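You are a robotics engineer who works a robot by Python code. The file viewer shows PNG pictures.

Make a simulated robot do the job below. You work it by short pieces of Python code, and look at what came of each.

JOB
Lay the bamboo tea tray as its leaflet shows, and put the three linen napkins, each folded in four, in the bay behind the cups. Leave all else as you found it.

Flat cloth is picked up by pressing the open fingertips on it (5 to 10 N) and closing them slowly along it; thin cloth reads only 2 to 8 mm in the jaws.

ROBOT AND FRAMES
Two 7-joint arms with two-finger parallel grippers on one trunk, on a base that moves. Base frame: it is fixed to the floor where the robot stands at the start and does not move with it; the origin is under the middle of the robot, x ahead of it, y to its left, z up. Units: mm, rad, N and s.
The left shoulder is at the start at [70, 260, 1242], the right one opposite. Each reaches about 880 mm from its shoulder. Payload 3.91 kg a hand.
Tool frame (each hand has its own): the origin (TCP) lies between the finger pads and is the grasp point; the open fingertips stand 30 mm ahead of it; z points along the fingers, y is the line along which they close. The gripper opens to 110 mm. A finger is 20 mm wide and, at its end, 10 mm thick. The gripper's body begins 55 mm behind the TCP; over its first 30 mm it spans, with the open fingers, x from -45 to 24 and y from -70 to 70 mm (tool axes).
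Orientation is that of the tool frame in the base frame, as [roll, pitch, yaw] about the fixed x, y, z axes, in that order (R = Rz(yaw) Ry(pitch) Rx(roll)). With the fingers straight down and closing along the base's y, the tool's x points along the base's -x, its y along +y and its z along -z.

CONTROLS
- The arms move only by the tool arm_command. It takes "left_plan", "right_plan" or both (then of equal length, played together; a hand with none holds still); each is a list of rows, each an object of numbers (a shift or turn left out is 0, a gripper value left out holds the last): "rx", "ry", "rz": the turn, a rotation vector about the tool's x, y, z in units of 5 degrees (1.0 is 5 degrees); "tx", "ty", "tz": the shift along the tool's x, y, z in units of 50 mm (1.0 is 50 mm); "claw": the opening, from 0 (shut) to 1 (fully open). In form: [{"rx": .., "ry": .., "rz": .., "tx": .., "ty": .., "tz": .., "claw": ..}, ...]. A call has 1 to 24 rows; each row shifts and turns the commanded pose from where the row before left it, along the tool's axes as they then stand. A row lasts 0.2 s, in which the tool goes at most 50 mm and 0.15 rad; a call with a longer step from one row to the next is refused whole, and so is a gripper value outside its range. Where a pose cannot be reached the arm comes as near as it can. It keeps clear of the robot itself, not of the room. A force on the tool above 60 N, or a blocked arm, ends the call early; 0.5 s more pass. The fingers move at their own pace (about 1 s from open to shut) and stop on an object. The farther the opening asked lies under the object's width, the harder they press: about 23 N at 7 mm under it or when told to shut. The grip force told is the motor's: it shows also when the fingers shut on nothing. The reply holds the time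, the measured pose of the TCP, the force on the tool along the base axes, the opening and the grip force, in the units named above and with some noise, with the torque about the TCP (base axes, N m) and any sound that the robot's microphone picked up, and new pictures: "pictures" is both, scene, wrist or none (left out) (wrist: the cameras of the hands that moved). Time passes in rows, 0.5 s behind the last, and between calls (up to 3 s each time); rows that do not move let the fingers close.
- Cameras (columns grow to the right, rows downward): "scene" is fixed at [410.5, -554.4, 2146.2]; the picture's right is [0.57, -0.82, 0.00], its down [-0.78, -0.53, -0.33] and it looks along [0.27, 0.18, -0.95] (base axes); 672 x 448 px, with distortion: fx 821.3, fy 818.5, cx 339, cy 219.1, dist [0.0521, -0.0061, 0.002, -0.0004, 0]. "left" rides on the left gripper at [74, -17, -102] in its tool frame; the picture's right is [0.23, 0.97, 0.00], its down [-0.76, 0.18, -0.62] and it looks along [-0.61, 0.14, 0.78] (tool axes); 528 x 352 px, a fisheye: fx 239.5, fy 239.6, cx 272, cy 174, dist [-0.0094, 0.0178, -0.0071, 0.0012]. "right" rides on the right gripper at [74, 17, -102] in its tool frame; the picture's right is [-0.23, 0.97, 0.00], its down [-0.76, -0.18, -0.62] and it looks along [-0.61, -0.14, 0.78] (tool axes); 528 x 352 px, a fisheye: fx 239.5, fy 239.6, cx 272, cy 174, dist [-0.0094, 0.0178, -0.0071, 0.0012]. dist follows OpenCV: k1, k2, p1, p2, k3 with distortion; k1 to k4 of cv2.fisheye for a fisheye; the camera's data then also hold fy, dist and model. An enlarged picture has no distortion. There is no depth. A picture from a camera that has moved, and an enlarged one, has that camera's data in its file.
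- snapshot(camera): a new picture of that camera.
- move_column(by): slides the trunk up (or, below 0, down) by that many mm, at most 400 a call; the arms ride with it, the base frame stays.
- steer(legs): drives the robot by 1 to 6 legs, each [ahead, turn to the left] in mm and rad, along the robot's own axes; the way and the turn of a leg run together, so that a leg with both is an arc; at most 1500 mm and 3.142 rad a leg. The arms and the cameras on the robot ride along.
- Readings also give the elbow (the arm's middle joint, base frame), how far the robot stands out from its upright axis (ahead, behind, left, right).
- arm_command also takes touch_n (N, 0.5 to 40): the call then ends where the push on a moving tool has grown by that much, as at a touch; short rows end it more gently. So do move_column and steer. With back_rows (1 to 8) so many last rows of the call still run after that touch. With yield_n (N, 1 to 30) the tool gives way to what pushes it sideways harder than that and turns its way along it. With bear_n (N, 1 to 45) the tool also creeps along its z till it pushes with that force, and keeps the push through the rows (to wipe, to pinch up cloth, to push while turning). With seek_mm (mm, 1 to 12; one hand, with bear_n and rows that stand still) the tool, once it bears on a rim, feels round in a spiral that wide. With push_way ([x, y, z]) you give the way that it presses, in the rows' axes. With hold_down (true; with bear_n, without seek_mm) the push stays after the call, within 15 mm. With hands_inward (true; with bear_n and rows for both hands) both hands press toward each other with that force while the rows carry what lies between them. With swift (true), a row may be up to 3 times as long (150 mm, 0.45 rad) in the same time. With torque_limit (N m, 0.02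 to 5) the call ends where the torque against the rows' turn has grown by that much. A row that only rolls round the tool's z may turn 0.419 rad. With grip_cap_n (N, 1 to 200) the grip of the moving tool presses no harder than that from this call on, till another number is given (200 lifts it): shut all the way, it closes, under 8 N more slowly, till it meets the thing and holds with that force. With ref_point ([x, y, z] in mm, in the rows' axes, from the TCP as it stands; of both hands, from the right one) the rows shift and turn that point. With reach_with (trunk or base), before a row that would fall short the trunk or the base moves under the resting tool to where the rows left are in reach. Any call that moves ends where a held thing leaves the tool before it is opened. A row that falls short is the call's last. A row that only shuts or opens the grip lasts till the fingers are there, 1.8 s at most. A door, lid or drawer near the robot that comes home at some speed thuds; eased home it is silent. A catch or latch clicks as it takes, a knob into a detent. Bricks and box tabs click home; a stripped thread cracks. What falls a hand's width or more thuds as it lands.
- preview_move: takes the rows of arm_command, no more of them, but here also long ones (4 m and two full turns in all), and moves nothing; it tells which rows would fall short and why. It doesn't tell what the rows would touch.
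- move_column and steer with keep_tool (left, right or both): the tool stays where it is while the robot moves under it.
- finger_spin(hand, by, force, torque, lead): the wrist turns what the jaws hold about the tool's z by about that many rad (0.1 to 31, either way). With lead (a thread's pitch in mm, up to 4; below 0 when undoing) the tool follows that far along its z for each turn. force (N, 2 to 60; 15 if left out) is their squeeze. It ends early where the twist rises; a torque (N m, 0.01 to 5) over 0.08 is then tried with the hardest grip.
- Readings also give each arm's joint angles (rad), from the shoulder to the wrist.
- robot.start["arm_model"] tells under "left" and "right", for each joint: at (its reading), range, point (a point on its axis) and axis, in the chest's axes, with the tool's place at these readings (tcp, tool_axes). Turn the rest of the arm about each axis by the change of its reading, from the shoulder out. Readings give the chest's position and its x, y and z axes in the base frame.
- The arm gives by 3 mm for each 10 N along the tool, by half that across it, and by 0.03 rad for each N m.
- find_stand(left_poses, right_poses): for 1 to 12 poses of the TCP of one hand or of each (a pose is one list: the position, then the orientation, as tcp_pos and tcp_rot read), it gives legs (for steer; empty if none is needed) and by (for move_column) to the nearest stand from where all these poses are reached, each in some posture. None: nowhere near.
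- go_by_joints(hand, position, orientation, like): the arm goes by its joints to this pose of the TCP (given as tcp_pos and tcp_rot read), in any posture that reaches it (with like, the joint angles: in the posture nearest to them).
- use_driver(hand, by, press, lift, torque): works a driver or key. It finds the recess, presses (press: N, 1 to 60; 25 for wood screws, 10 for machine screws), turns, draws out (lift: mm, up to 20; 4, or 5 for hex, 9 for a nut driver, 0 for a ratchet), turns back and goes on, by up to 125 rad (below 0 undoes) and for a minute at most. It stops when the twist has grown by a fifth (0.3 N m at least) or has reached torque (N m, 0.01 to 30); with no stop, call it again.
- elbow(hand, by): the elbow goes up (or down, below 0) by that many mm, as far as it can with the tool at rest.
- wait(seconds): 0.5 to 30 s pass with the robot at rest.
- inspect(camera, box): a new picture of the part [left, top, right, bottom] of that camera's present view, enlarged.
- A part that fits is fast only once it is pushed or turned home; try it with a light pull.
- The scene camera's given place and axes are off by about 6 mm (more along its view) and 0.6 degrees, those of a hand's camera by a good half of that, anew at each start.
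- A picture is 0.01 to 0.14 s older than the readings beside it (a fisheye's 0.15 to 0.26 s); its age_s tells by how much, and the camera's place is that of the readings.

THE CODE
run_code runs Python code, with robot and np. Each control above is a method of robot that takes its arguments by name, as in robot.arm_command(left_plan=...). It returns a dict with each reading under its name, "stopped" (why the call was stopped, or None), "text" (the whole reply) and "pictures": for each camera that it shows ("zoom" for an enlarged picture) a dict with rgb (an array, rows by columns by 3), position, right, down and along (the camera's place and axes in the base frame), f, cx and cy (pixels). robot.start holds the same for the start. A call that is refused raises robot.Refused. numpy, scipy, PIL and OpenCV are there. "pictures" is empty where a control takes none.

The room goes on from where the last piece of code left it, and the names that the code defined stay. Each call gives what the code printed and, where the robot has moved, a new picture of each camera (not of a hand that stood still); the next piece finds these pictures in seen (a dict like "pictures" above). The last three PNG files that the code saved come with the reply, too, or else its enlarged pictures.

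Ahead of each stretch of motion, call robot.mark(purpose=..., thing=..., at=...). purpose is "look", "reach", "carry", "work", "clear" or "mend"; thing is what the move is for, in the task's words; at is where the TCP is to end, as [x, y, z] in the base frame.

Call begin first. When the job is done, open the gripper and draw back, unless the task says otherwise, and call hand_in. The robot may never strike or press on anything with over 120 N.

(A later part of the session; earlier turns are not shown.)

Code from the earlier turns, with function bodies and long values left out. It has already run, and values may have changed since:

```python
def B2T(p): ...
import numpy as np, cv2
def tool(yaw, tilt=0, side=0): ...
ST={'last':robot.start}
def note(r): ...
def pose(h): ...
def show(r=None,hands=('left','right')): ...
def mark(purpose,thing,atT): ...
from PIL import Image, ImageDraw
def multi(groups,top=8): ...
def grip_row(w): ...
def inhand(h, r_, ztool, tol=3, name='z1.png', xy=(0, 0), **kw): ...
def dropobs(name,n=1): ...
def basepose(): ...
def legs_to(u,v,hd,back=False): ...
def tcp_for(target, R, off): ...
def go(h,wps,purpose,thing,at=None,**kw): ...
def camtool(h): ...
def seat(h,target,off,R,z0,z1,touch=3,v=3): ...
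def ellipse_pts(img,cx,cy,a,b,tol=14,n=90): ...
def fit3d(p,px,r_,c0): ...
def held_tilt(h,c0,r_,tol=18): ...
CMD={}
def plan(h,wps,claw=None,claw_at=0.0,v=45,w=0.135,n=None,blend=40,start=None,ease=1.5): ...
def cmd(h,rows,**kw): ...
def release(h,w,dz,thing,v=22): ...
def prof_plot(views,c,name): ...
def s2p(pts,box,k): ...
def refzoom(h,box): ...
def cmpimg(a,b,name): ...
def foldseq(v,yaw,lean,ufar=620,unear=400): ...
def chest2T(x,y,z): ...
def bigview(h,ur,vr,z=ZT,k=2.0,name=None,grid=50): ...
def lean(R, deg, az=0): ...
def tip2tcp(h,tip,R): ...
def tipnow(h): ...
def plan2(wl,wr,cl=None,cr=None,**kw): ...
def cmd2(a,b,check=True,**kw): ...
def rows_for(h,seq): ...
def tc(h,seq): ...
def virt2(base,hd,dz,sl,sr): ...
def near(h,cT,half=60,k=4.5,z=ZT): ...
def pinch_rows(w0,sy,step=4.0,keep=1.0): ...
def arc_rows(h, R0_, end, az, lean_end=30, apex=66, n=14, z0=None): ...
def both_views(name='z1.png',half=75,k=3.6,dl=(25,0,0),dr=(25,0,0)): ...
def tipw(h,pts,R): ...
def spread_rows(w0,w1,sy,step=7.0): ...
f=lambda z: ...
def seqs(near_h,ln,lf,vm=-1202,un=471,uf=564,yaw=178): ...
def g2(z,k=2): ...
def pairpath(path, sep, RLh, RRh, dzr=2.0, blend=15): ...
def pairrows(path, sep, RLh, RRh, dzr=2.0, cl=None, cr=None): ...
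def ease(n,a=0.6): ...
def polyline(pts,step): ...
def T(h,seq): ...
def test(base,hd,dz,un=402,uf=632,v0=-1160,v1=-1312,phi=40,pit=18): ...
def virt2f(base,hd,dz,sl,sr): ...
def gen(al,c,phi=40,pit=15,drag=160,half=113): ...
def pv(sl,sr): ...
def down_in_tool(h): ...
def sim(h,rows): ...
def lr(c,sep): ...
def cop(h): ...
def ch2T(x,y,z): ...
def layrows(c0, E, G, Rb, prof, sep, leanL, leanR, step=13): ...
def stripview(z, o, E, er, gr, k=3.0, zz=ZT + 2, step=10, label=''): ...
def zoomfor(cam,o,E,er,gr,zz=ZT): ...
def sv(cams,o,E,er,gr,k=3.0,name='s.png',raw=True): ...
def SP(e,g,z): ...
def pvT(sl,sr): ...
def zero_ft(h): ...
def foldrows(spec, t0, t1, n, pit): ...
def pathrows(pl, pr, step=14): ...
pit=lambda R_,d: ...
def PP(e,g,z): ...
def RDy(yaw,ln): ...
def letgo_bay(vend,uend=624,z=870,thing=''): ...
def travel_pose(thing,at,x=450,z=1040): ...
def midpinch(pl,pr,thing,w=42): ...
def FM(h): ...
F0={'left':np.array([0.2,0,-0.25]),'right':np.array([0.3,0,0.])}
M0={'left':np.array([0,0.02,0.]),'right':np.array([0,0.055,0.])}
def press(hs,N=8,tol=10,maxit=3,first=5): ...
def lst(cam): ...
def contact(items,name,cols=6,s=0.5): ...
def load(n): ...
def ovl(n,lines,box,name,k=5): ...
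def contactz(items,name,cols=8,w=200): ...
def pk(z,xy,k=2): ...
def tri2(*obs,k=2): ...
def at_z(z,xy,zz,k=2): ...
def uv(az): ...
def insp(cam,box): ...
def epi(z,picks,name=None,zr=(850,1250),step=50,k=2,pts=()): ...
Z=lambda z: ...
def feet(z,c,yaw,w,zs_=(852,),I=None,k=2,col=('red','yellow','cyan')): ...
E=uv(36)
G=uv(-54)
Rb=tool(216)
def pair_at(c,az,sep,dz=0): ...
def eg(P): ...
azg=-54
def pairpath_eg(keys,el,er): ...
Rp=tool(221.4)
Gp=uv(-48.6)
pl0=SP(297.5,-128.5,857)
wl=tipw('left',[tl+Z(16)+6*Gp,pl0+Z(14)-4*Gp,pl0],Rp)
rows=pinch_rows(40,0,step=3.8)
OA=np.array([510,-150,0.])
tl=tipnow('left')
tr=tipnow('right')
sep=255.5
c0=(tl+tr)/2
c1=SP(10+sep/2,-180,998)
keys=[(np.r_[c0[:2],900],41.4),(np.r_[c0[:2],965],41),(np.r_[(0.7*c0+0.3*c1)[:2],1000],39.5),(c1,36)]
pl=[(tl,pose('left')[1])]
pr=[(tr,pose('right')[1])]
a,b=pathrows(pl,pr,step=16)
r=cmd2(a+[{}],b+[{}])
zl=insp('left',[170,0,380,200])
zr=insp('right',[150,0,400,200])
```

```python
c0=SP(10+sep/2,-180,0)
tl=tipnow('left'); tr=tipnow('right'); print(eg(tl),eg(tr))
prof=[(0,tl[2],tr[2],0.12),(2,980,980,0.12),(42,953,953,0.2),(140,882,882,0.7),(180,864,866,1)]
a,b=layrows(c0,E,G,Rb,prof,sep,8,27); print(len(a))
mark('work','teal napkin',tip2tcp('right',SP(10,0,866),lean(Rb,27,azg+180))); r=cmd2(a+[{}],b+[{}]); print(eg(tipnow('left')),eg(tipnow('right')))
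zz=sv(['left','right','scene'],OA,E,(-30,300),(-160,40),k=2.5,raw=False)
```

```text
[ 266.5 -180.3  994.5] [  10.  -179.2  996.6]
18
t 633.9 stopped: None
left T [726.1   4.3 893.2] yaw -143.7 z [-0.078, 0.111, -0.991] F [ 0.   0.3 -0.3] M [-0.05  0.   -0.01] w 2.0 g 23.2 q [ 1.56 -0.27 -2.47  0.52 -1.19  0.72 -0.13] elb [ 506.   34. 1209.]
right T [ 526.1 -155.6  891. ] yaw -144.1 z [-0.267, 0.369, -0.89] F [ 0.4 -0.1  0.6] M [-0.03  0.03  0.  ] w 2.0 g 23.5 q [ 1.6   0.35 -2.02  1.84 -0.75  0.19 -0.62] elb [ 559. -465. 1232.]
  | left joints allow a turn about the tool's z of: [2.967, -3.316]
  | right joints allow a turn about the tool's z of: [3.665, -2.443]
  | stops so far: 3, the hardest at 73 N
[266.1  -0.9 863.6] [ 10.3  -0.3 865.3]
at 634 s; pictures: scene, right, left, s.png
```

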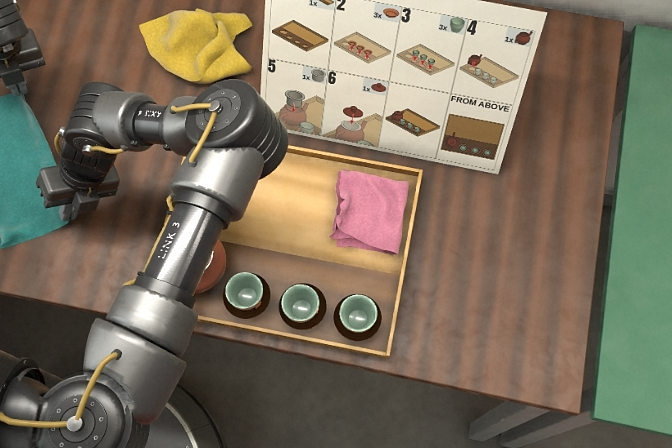

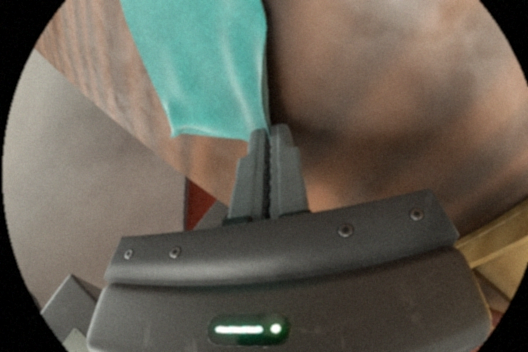

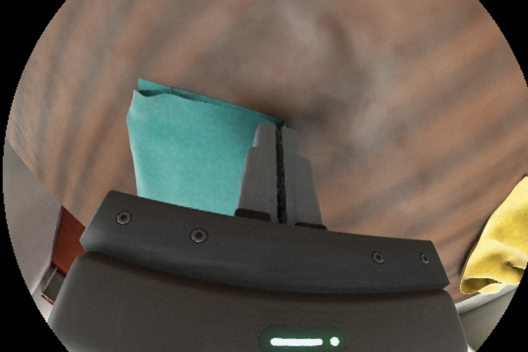

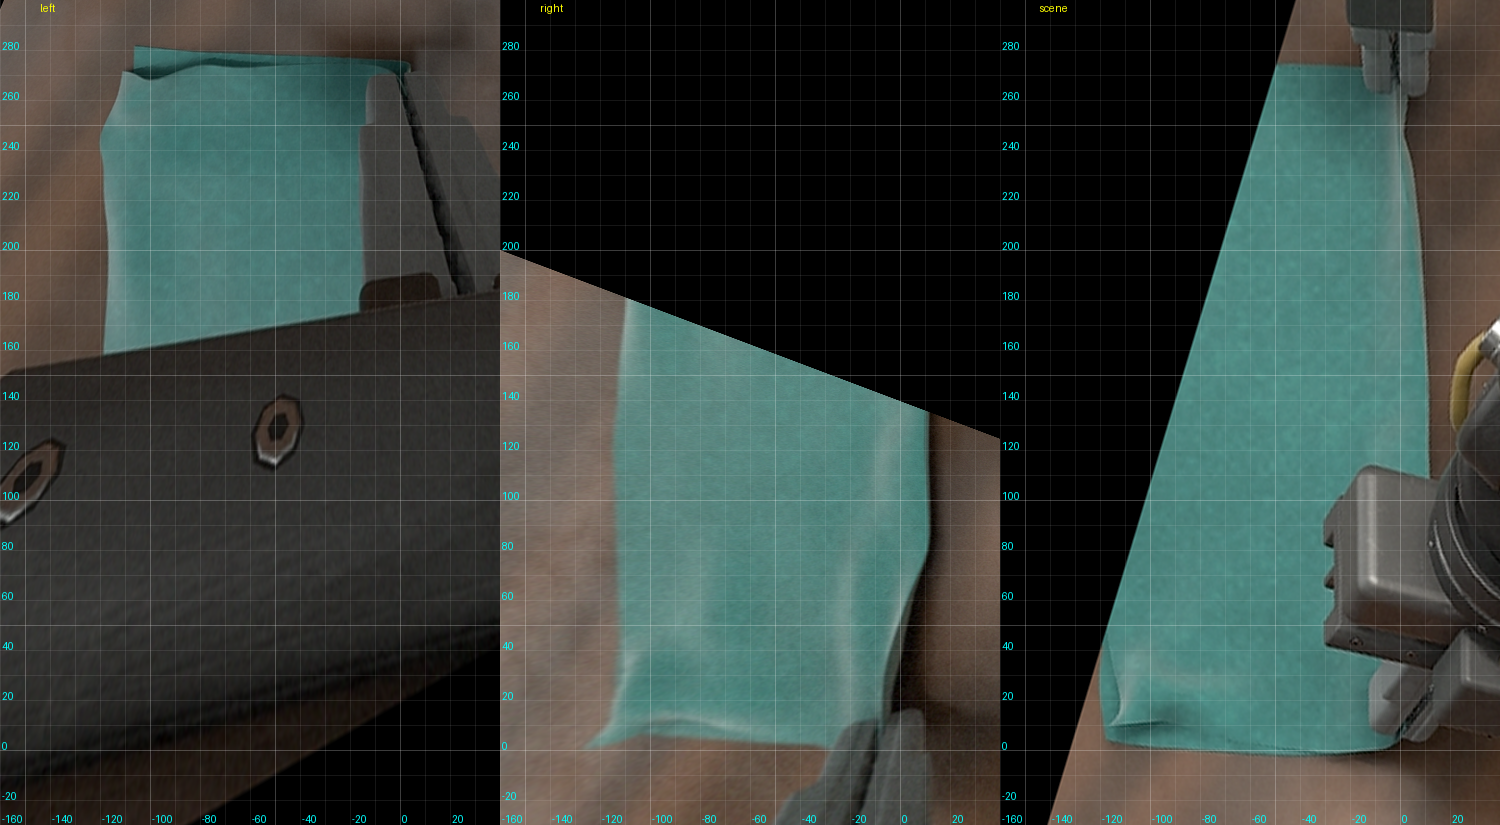

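```python
zs=insp('scene',[0,200,80,255]); zr=insp('right',[150,90,230,160]); Image.fromarray(g2(zs,1.6)).save('a.png'); Image.fromarray(g2(zr,1.6)).save('b.png')
zl=insp('left',[110,60,190,140]); Image.fromarray(g2(zl,1.4)).save('c.png')
```

```text
at 634 s; pictures: a.png, b.png, c.png
```

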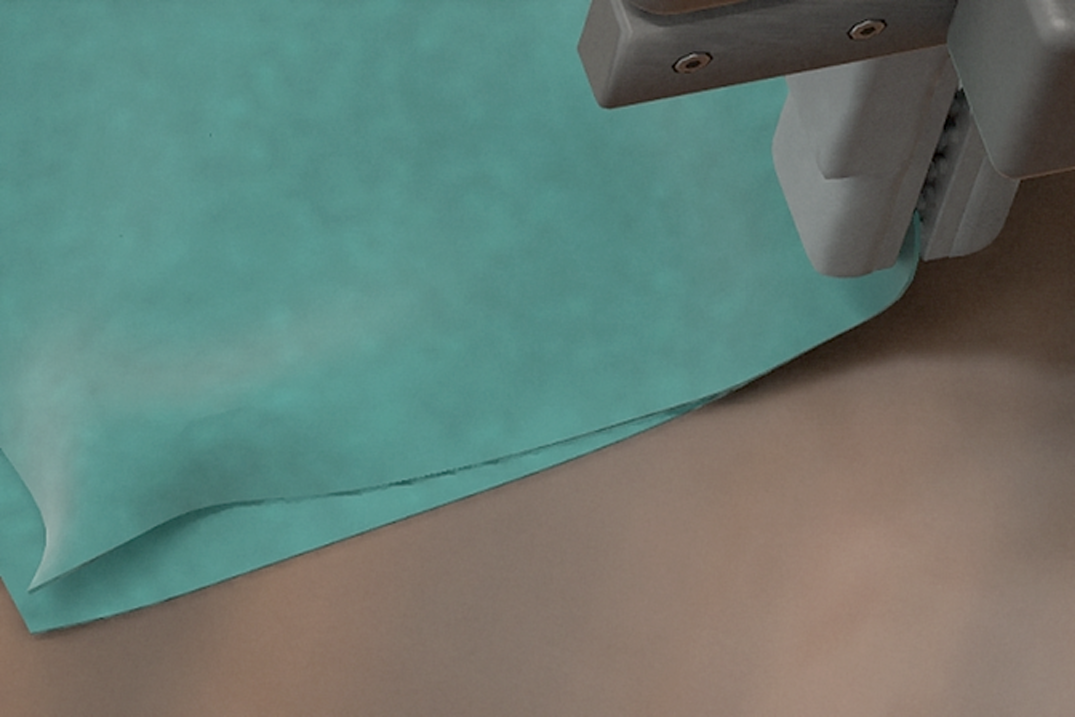

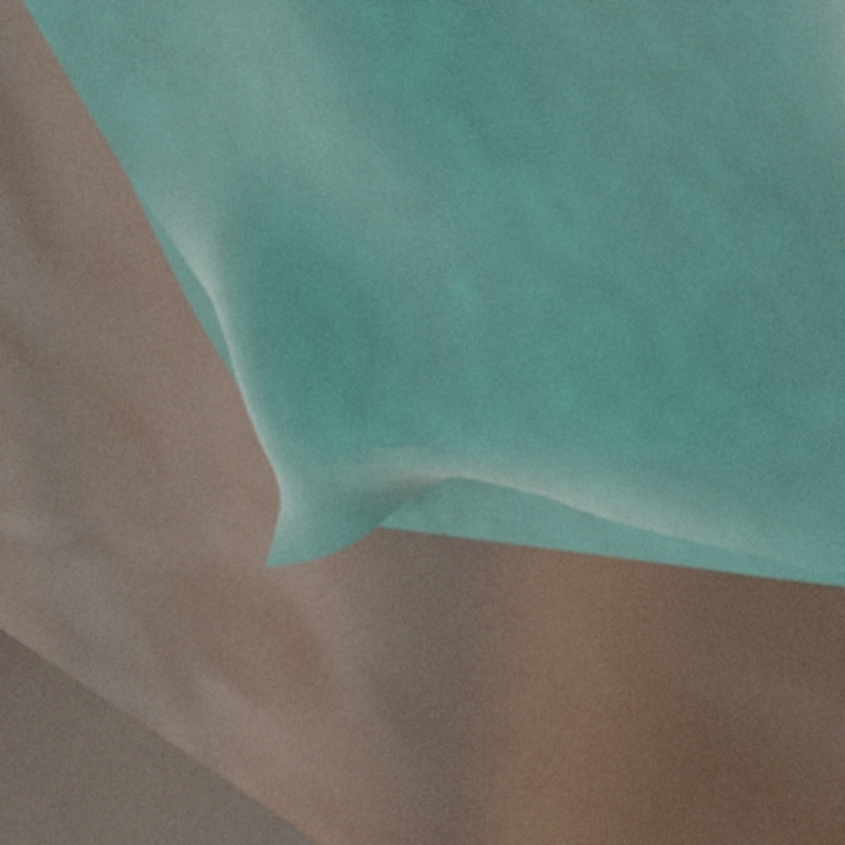

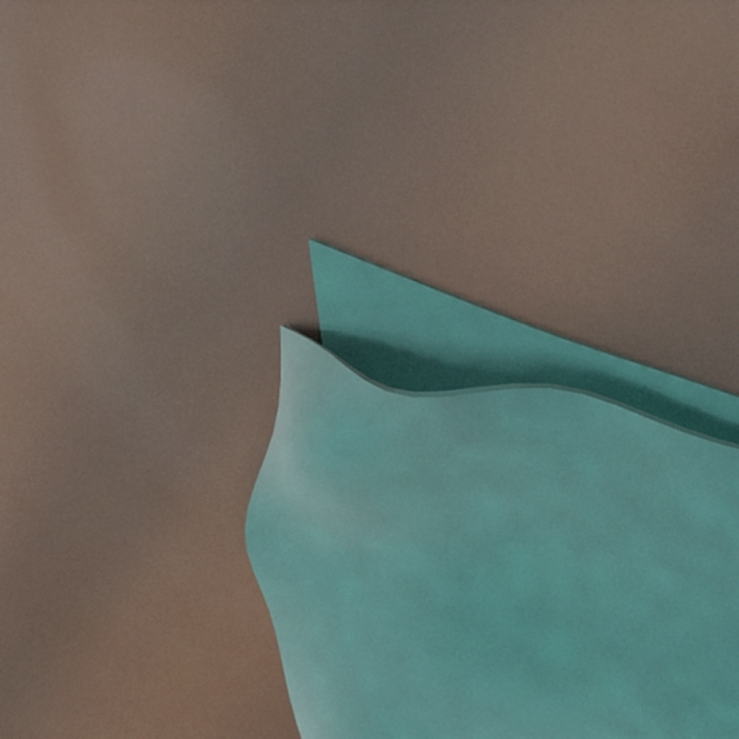

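```python
tl=tipnow('left'); Rl_=pose('left')[1]; tr=tipnow('right')
mark('clear','teal napkin',tip2tcp('left',tl+Z(35)+12*G,Rl_))
rows=[dict(claw=12/110,ty=0.04),dict(claw=24/110,ty=0.06),dict(ty=0.1,tz=-0.16),dict(ty=0.08,tz=-0.36)]
r=note(robot.arm_command(left_plan=rows)); CMD.pop('left',None)
RB=tool(305); RA=lean(Rb,33,azg+180)
wl=[(tip2tcp('left',SP(240,-30,915),tool(225)),tool(225),30),(tip2tcp('left',SP(120,-100,915),tool(275)),tool(275),50),(tip2tcp('left',SP(22,-88,880),RB),RB)]
wr=tipw('right',[SP(10,0,864)],RA)
a,b=plan2(wl,wr,cl=30,v=35); print(len(a))
mark('reach','teal napkin',SP(22,-88,882)); r=cmd2(a,b); zero_ft('left')
zz=sv(['left'],OA,E,(-30,70),(-140,-30),k=8,raw=False)
zl=zz[0]; Image.fromarray(g2(zl,1.6)).save('a.png')
```

```text
14
t 638.5 stopped: None
left T [475.  -67.2 909. ] yaw -54.5 z [0.007, 0.002, -1.0] F [ 0.5 -0.2 -0.5] M [ 0.01  0.06 -0.01] w 30.0 g 0.1 q [ 1.65  0.06 -1.91  2.02 -1.24 -0.08  2.47] elb [ 515.  149. 1255.]
right T [ 527.5 -157.9  887.3] yaw -143.8 z [-0.318, 0.444, -0.838] F [ 0.6 -0.3  0.5] M [-0.    0.04  0.01] w 2.1 g 23.1 q [ 1.55  0.4  -2.01  1.81 -0.7   0.26 -0.69] elb [ 554. -484. 1217.]
  | left joints allow a turn about the tool's z of: [5.585, -0.524]
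  | right joints allow a turn about the tool's z of: [3.84, -2.443]
  | stops so far: 3, the hardest at 73 N
at 639 s; pictures: scene, right, left, s.png, a.png
```

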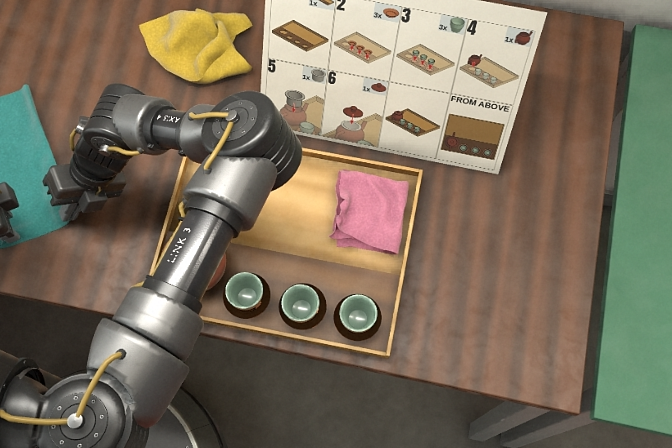

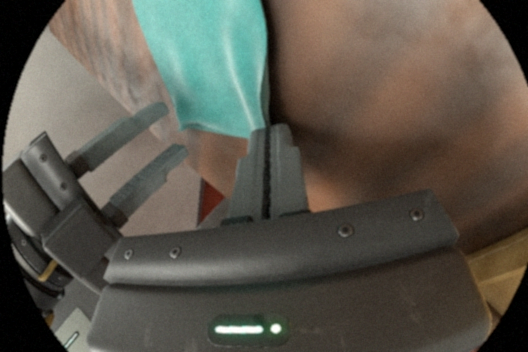

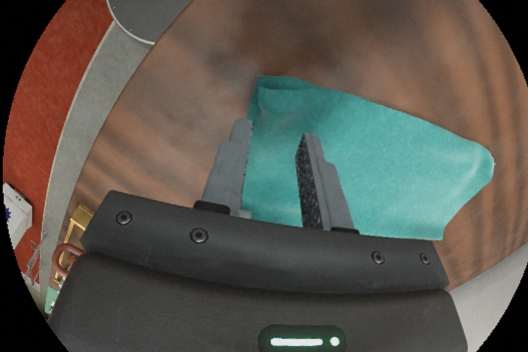

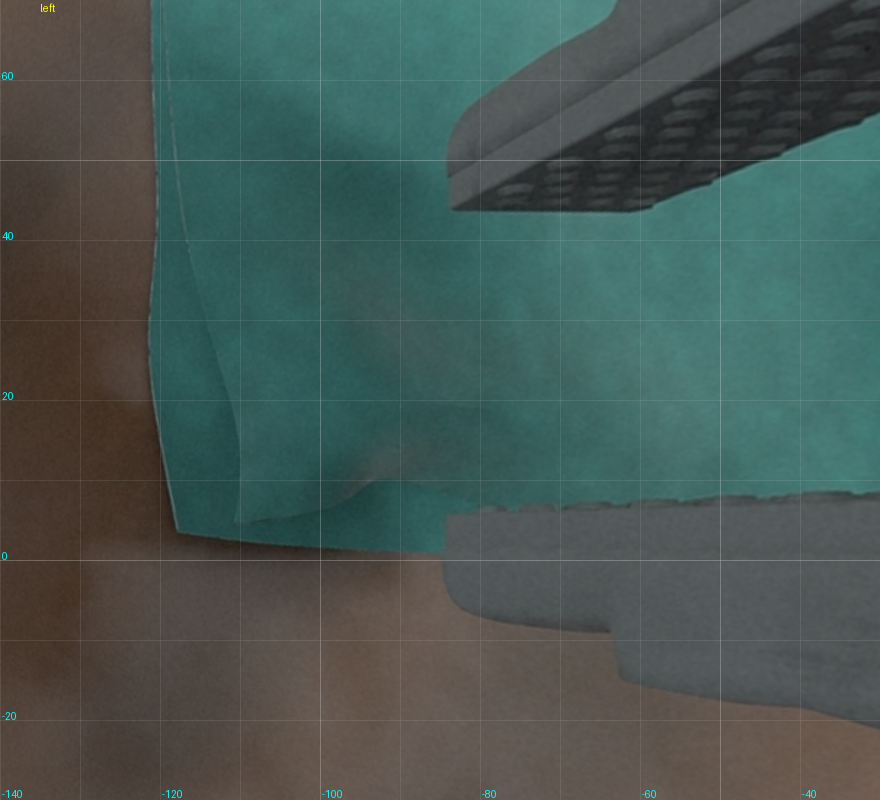

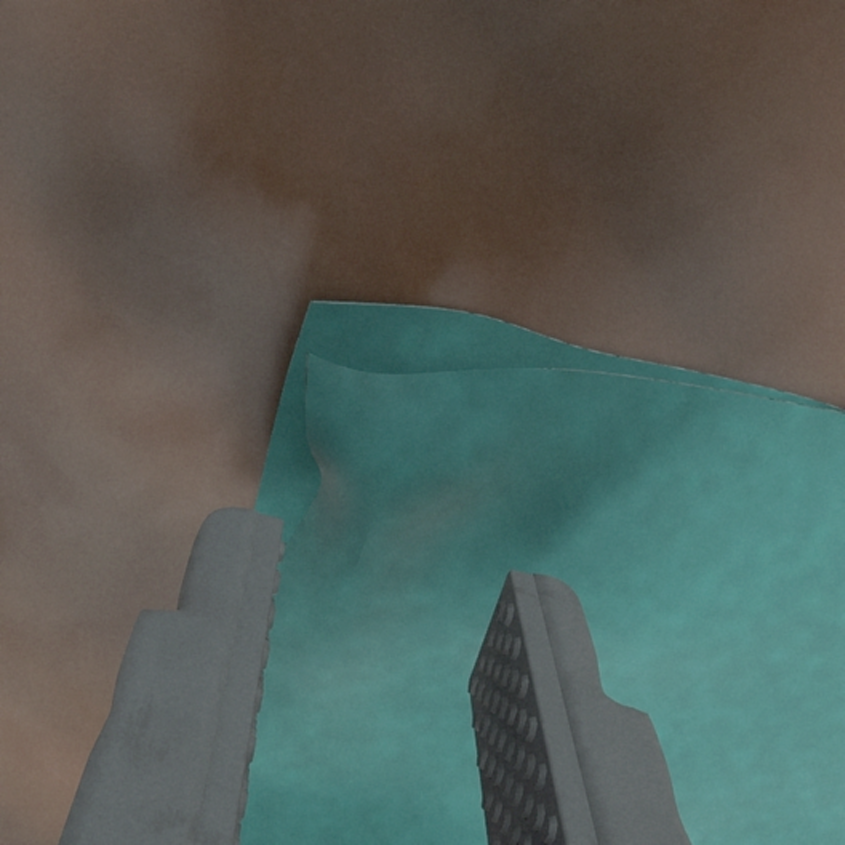

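```python
wl=tipw('left',[SP(21.5,-90,857)],RB)
r=go('left',wl,'reach','teal napkin',v=12); zero_ft('left')
mark('work','teal napkin',wl[-1][0]); r=press(['left'],N=7,tol=8); print(eg(tipnow('left')))
zl=insp('left',[200,70,350,200]); Image.fromarray(g2(zl,1.5)).save('a.png')
```

```text
rows 4
t 639.7 stopped: None
left T [474.2 -63.7 886.6] yaw -54.6 z [0.007, 0.002, -1.0] F [ 0.3 -0.1 -0.4] M [ 0.01  0.02 -0.02] w 30.0 g 0.1 q [ 1.6   0.06 -1.94  2.   -1.23 -0.13  2.44] elb [ 516.  149. 1236.]
  | left joints allow a turn about the tool's z of: [5.585, -0.524]
  | stops so far: 3, the hardest at 73 N
{'left': (13.2, 9.1)}
{'left': (5.6, 6.7)}
[ 22.1 -89.8 851.9]
at 642 s; pictures: scene, left, a.png
```

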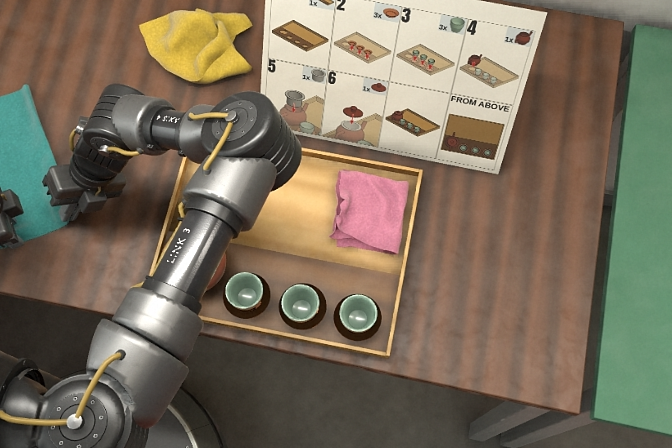

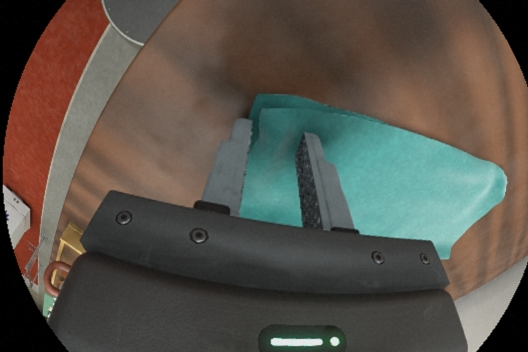

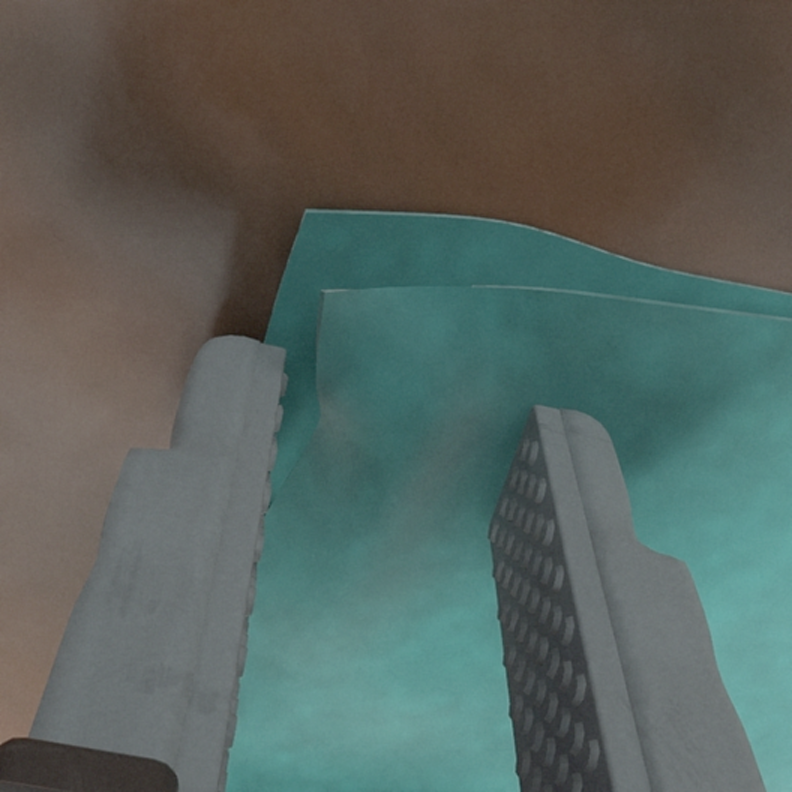

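```python
rows=[dict(ty=1.75/50,claw=float(x/110)) for x in (26.5,23,19.5,16)]
r=note(robot.arm_command(left_plan=rows+[{}],bear_n=7.5)); show(r,['left'])
zl=insp('left',[200,70,350,200]); Image.fromarray(g2(zl,1.5)).save('a.png')
```

```text
t 643.1 stopped: None
left T [479.4 -60.6 881.8] yaw -54.8 z [0.005, 0.003, -1.0] F [-1.6 -1.3  7.9] M [0.04 0.06 0.  ] w 15.6 g 0.0 q [ 1.59  0.07 -1.95  1.98 -1.22 -0.13  2.4 ] elb [ 516.  154. 1232.]
  | left joints allow a turn about the tool's z of: [5.585, -0.524]
  | stops so far: 3, the hardest at 73 N
at 643 s; pictures: scene, left, a.png
```

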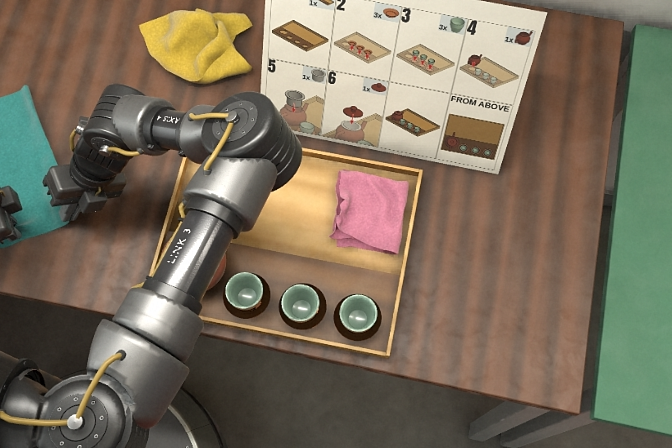

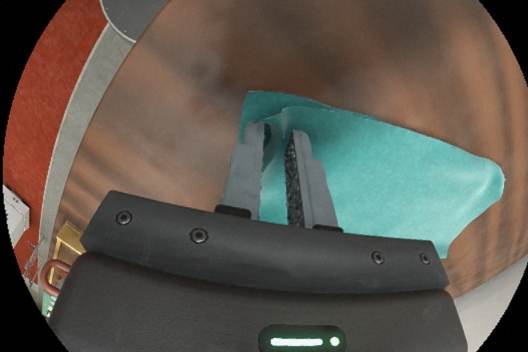

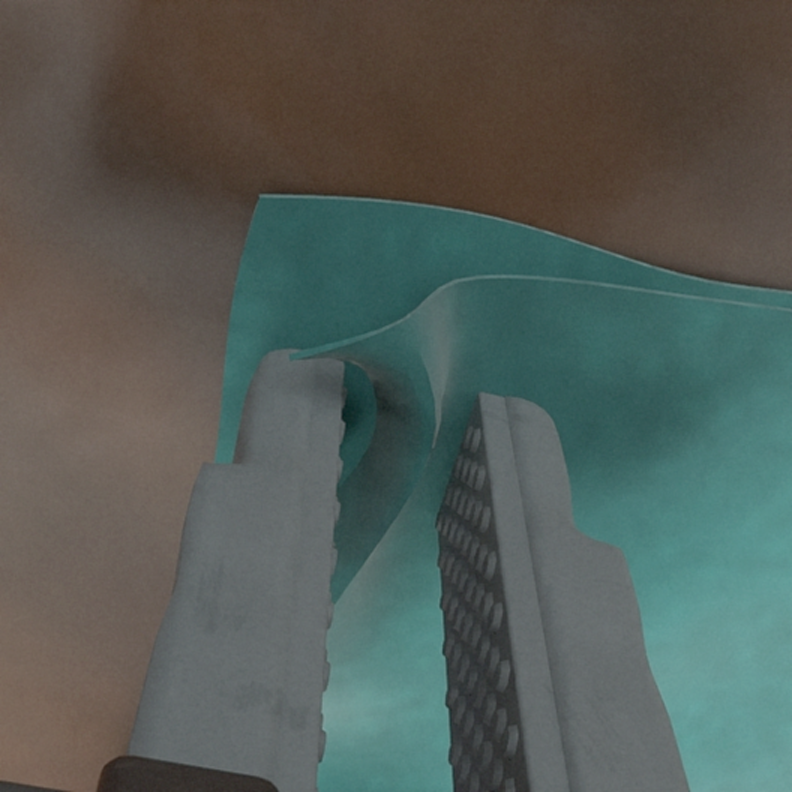

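```python
r=note(robot.wait(seconds=0.5)); print(cop('left'),FM('left'),F0['left'],M0['left']); R_=pose('left')[1]; print(B2T(R_[:,1]),B2T(R_[:,0]),eg(tipnow('left')))
zs=insp('scene',[0,195,70,250]); Image.fromarray(g2(zs,1.6)).save('a.png'); zr=insp('right',[130,80,230,170]); Image.fromarray(g2(zr,1.8)).save('b.png')
```

```text
(5.1, 8.0) (array([-1.37, -1.15,  7.6 ]), array([0.02, 0.05, 0.  ])) [ 0.28 -0.12 -0.4 ] [ 0.01  0.02 -0.02]
[0.82 0.58 0.01] [-0.58  0.82  0.  ] [ 28.5 -89.4 852. ]
at 644 s; pictures: scene, a.png, b.png
```

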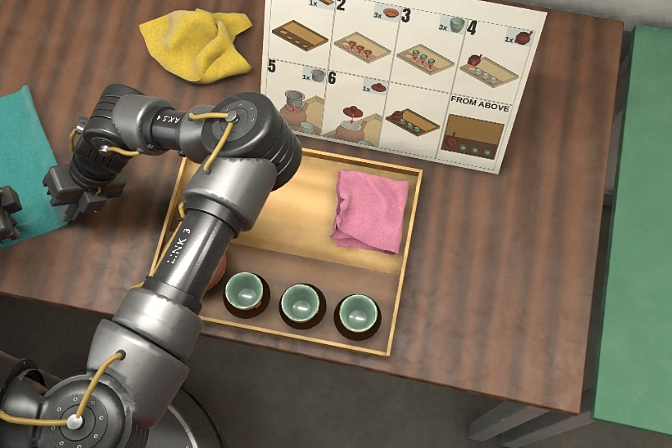

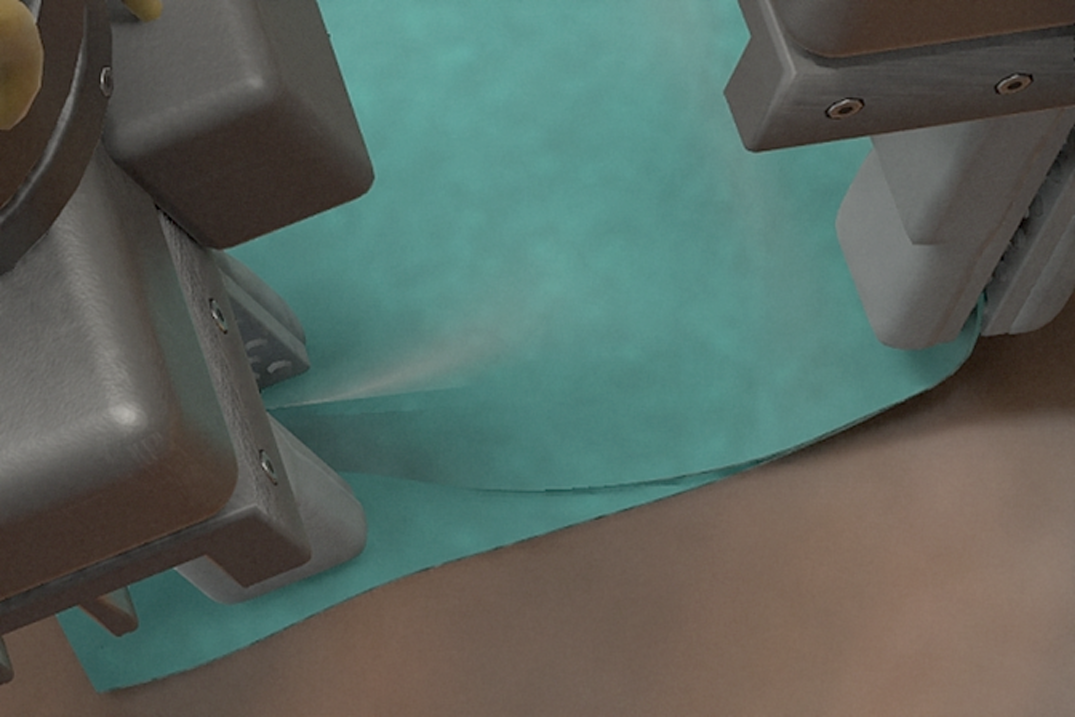

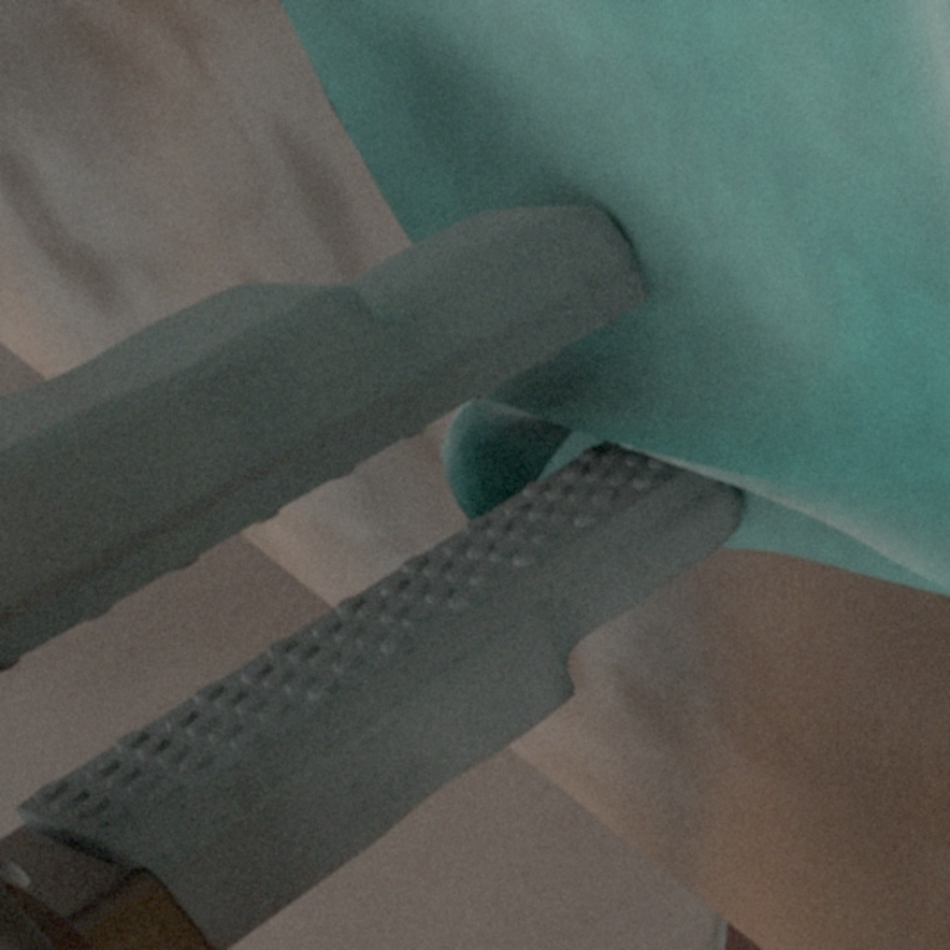

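```python
def press2(h,N,target=0,tol=4,maxit=4,first=4,gain=0.003):
    if first: note(robot.arm_command(**{h+'_plan':[{}]*first},bear_n=N))
    for it in range(maxit+1):
        c,f_=cop(h); print(c,f_,end=' | ')
        if it==maxit or (f_>0.5*N and abs(c-target)<=tol): break
        note(robot.arm_command(**{h+'_plan':[dict(rx=float(np.clip(-(c-target)*gain,-0.1,0.1)) if f_>0.5*N else 0.),{},{}]},bear_n=N))
    print(); return ST['last']
mark('mend','teal napkin',SP(24.5,-90,882))
rows=[dict(tz=-5/50),dict(ty=-2.5/50,claw=24/110),dict(ty=-1.5/50,claw=30/110),{}]
r=note(robot.arm_command(left_plan=rows)); zero_ft('left'); print(eg(tipnow('left')))
zz=sv(['left'],OA,E,(-20,60),(-130,-50),k=9,raw=False)
```

```text
[ 25.8 -89.9 854.1]
at 645 s; pictures: scene, left, s.png
```

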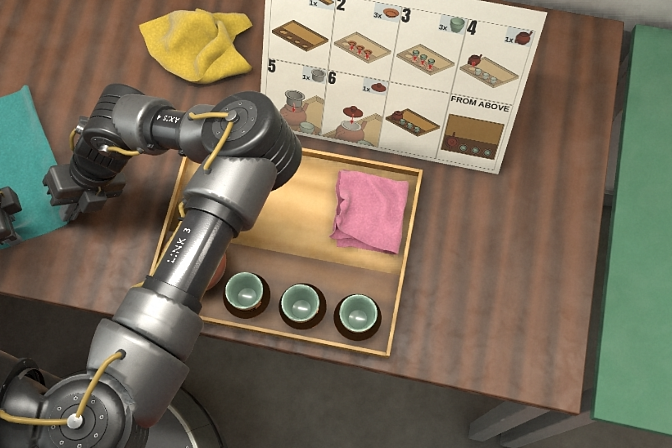

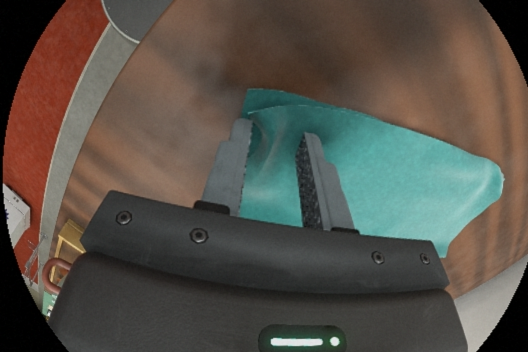

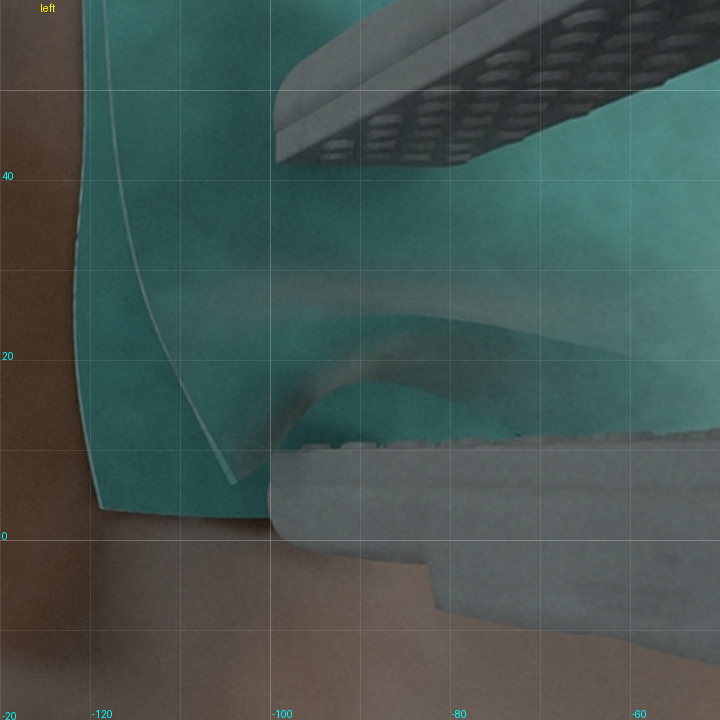

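```python
mark('work','teal napkin',SP(38,-90,882))
r=press2('left',8.5,target=-4,tol=4); print(eg(tipnow('left')))
rows=[dict(ty=1.5/50,claw=float(x/110)) for x in (27,24,21)]
r=note(robot.arm_command(left_plan=rows+[{}],bear_n=8.5)); show(r,['left']); print(cop('left'))
zl=insp('left',[200,70,350,200]); Image.fromarray(g2(zl,1.5)).save('a.png')
```

```text
5.2 10.8 | 5.9 8.1 | -0.7 8.0 | 
[ 25.3 -89.9 851.9]
t 648.3 stopped: None
left T [479.6 -60.7 881.7] yaw -54.9 z [0.008, 0.008, -1.0] F [-2.  -0.6  7.9] M [0.03 0.07 0.  ] w 20.0 g 0.6 q [ 1.59  0.07 -1.94  1.98 -1.23 -0.13  2.4 ] elb [ 515.  153. 1232.]
  | left joints allow a turn about the tool's z of: [5.585, -0.524]
  | stops so far: 3, the hardest at 73 N
(6.4, 8.3)
at 648 s; pictures: scene, left, a.png
```

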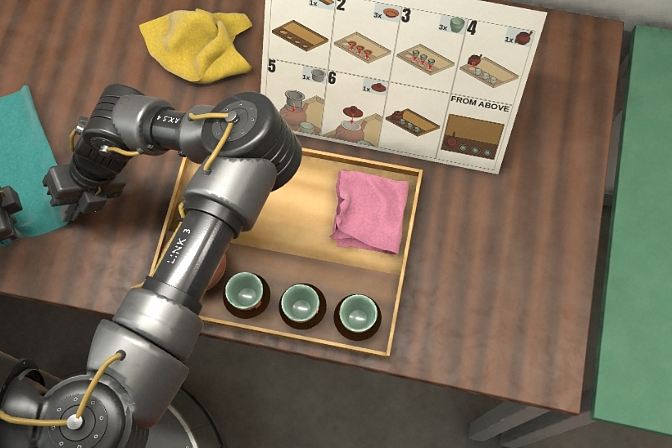

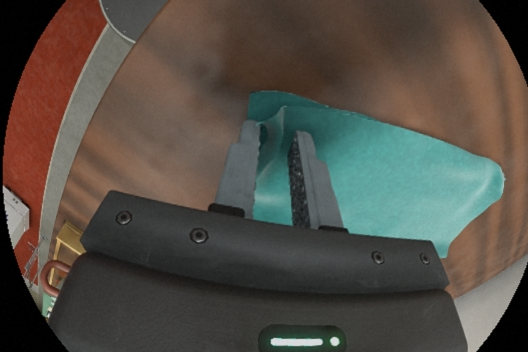

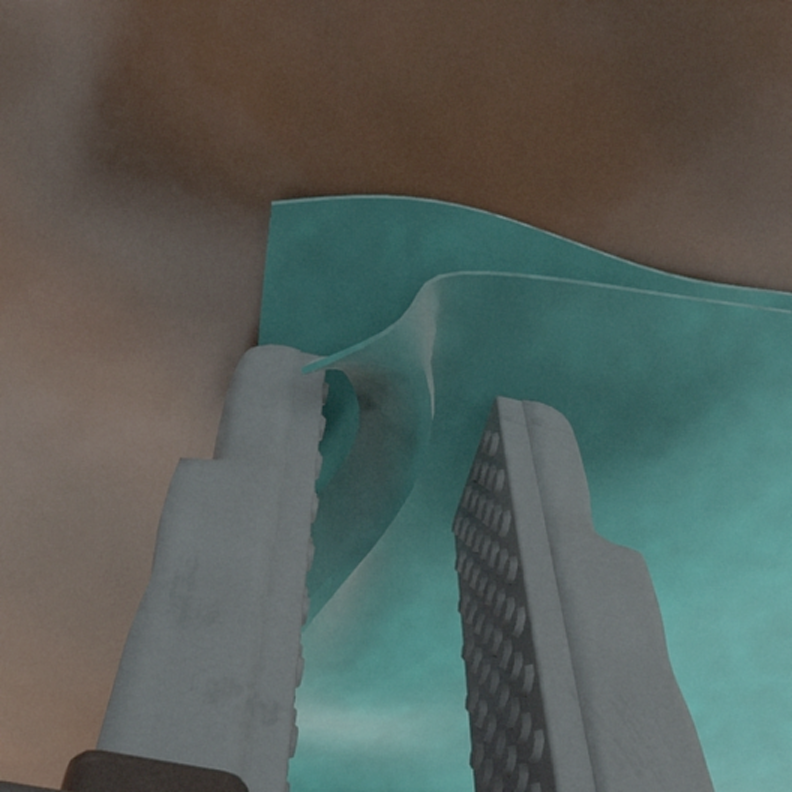

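```python
rows=pinch_rows(20.5,1,step=3.5); rows[0]['rx']=-0.03; rows[1]['rx']=-0.03
r=note(robot.arm_command(left_plan=rows,bear_n=8.5)); show(r,['left']); print(eg(tipnow('left')),eg(tipnow('right')))
zl=insp('left',[200,70,350,200]); zs=insp('scene',[0,195,70,250]); Image.fromarray(g2(zl,1.5)).save('a.png'); Image.fromarray(g2(zs,1.4)).save('b.png')
```

```text
t 650.0 stopped: None
left T [486.9 -55.7 881.9] yaw -55.1 z [0.01, 0.004, -1.0] F [-0.9 -2.8  6.6] M [-0.06  0.01 -0.02] w 6.3 g 7.1 q [ 1.59  0.09 -1.94  1.96 -1.22 -0.13  2.37] elb [ 515.  160. 1232.]
  | left joints allow a turn about the tool's z of: [5.411, -0.524]
  | stops so far: 3, the hardest at 73 N
[ 37.7 -88.9 852.1] [  9.8  -1.2 863.4]
at 650 s; pictures: scene, left, a.png, b.png
```

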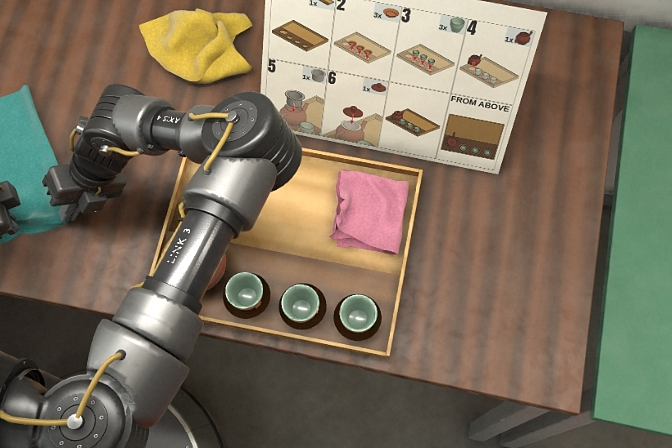

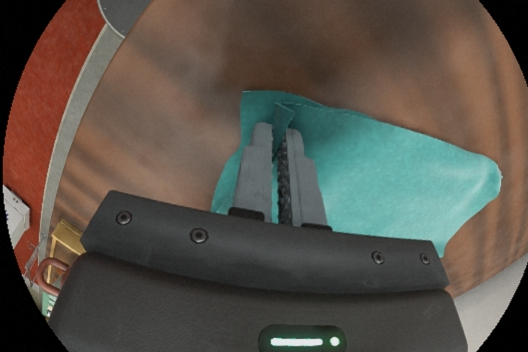

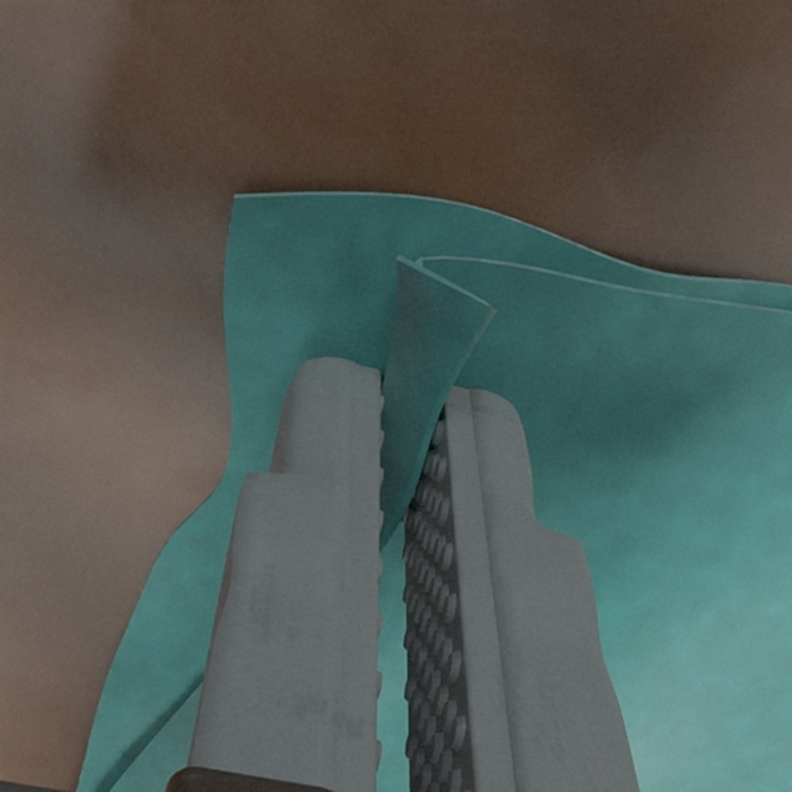

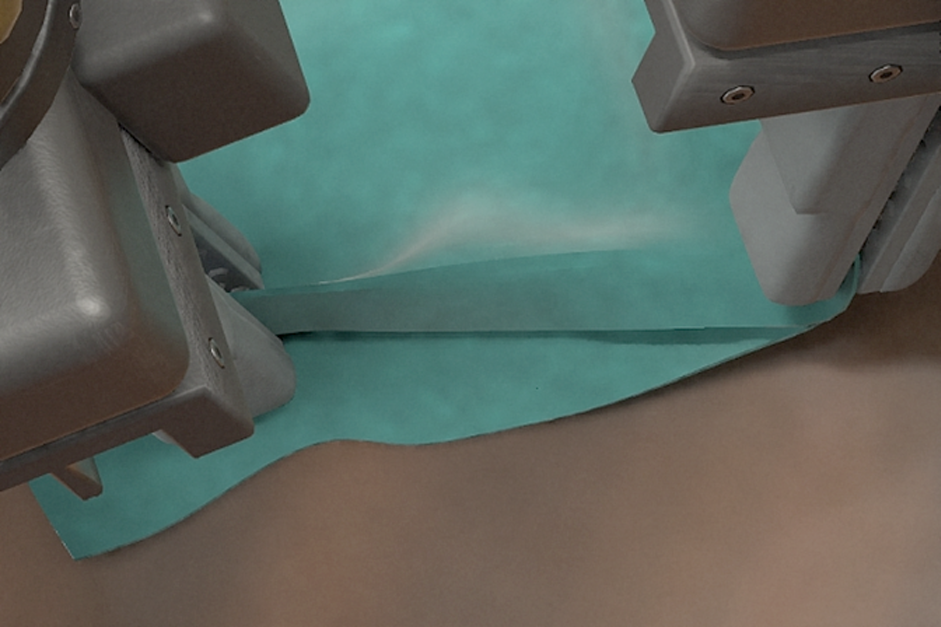

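```python
tl=tipnow('left'); mark('work','teal napkin',tip2tcp('left',tl+Z(22),RB))
r=go('left',tipw('left',[SP(36,-87,874)],RB),None,'',v=8,tail=[{}])
zl=insp('left',[200,50,350,200]); zr=insp('right',[120,60,260,180]); Image.fromarray(np.hstack([g2(zl,1.5),g2(zr,1.5)])).save('a.png')
```

```text
rows 6
t 651.6 stopped: None
left T [487.6 -56.7 900.7] yaw -54.5 z [0.007, 0.005, -1.0] F [ 0.2 -0.3 -0.7] M [ 0.    0.01 -0.01] w 2.1 g 22.9 q [ 1.62  0.09 -1.92  1.99 -1.24 -0.09  2.4 ] elb [ 515.  160. 1246.]
  | left joints allow a turn about the tool's z of: [5.585, -0.524]
  | stops so far: 3, the hardest at 73 N
at 652 s; pictures: scene, left, a.png
```

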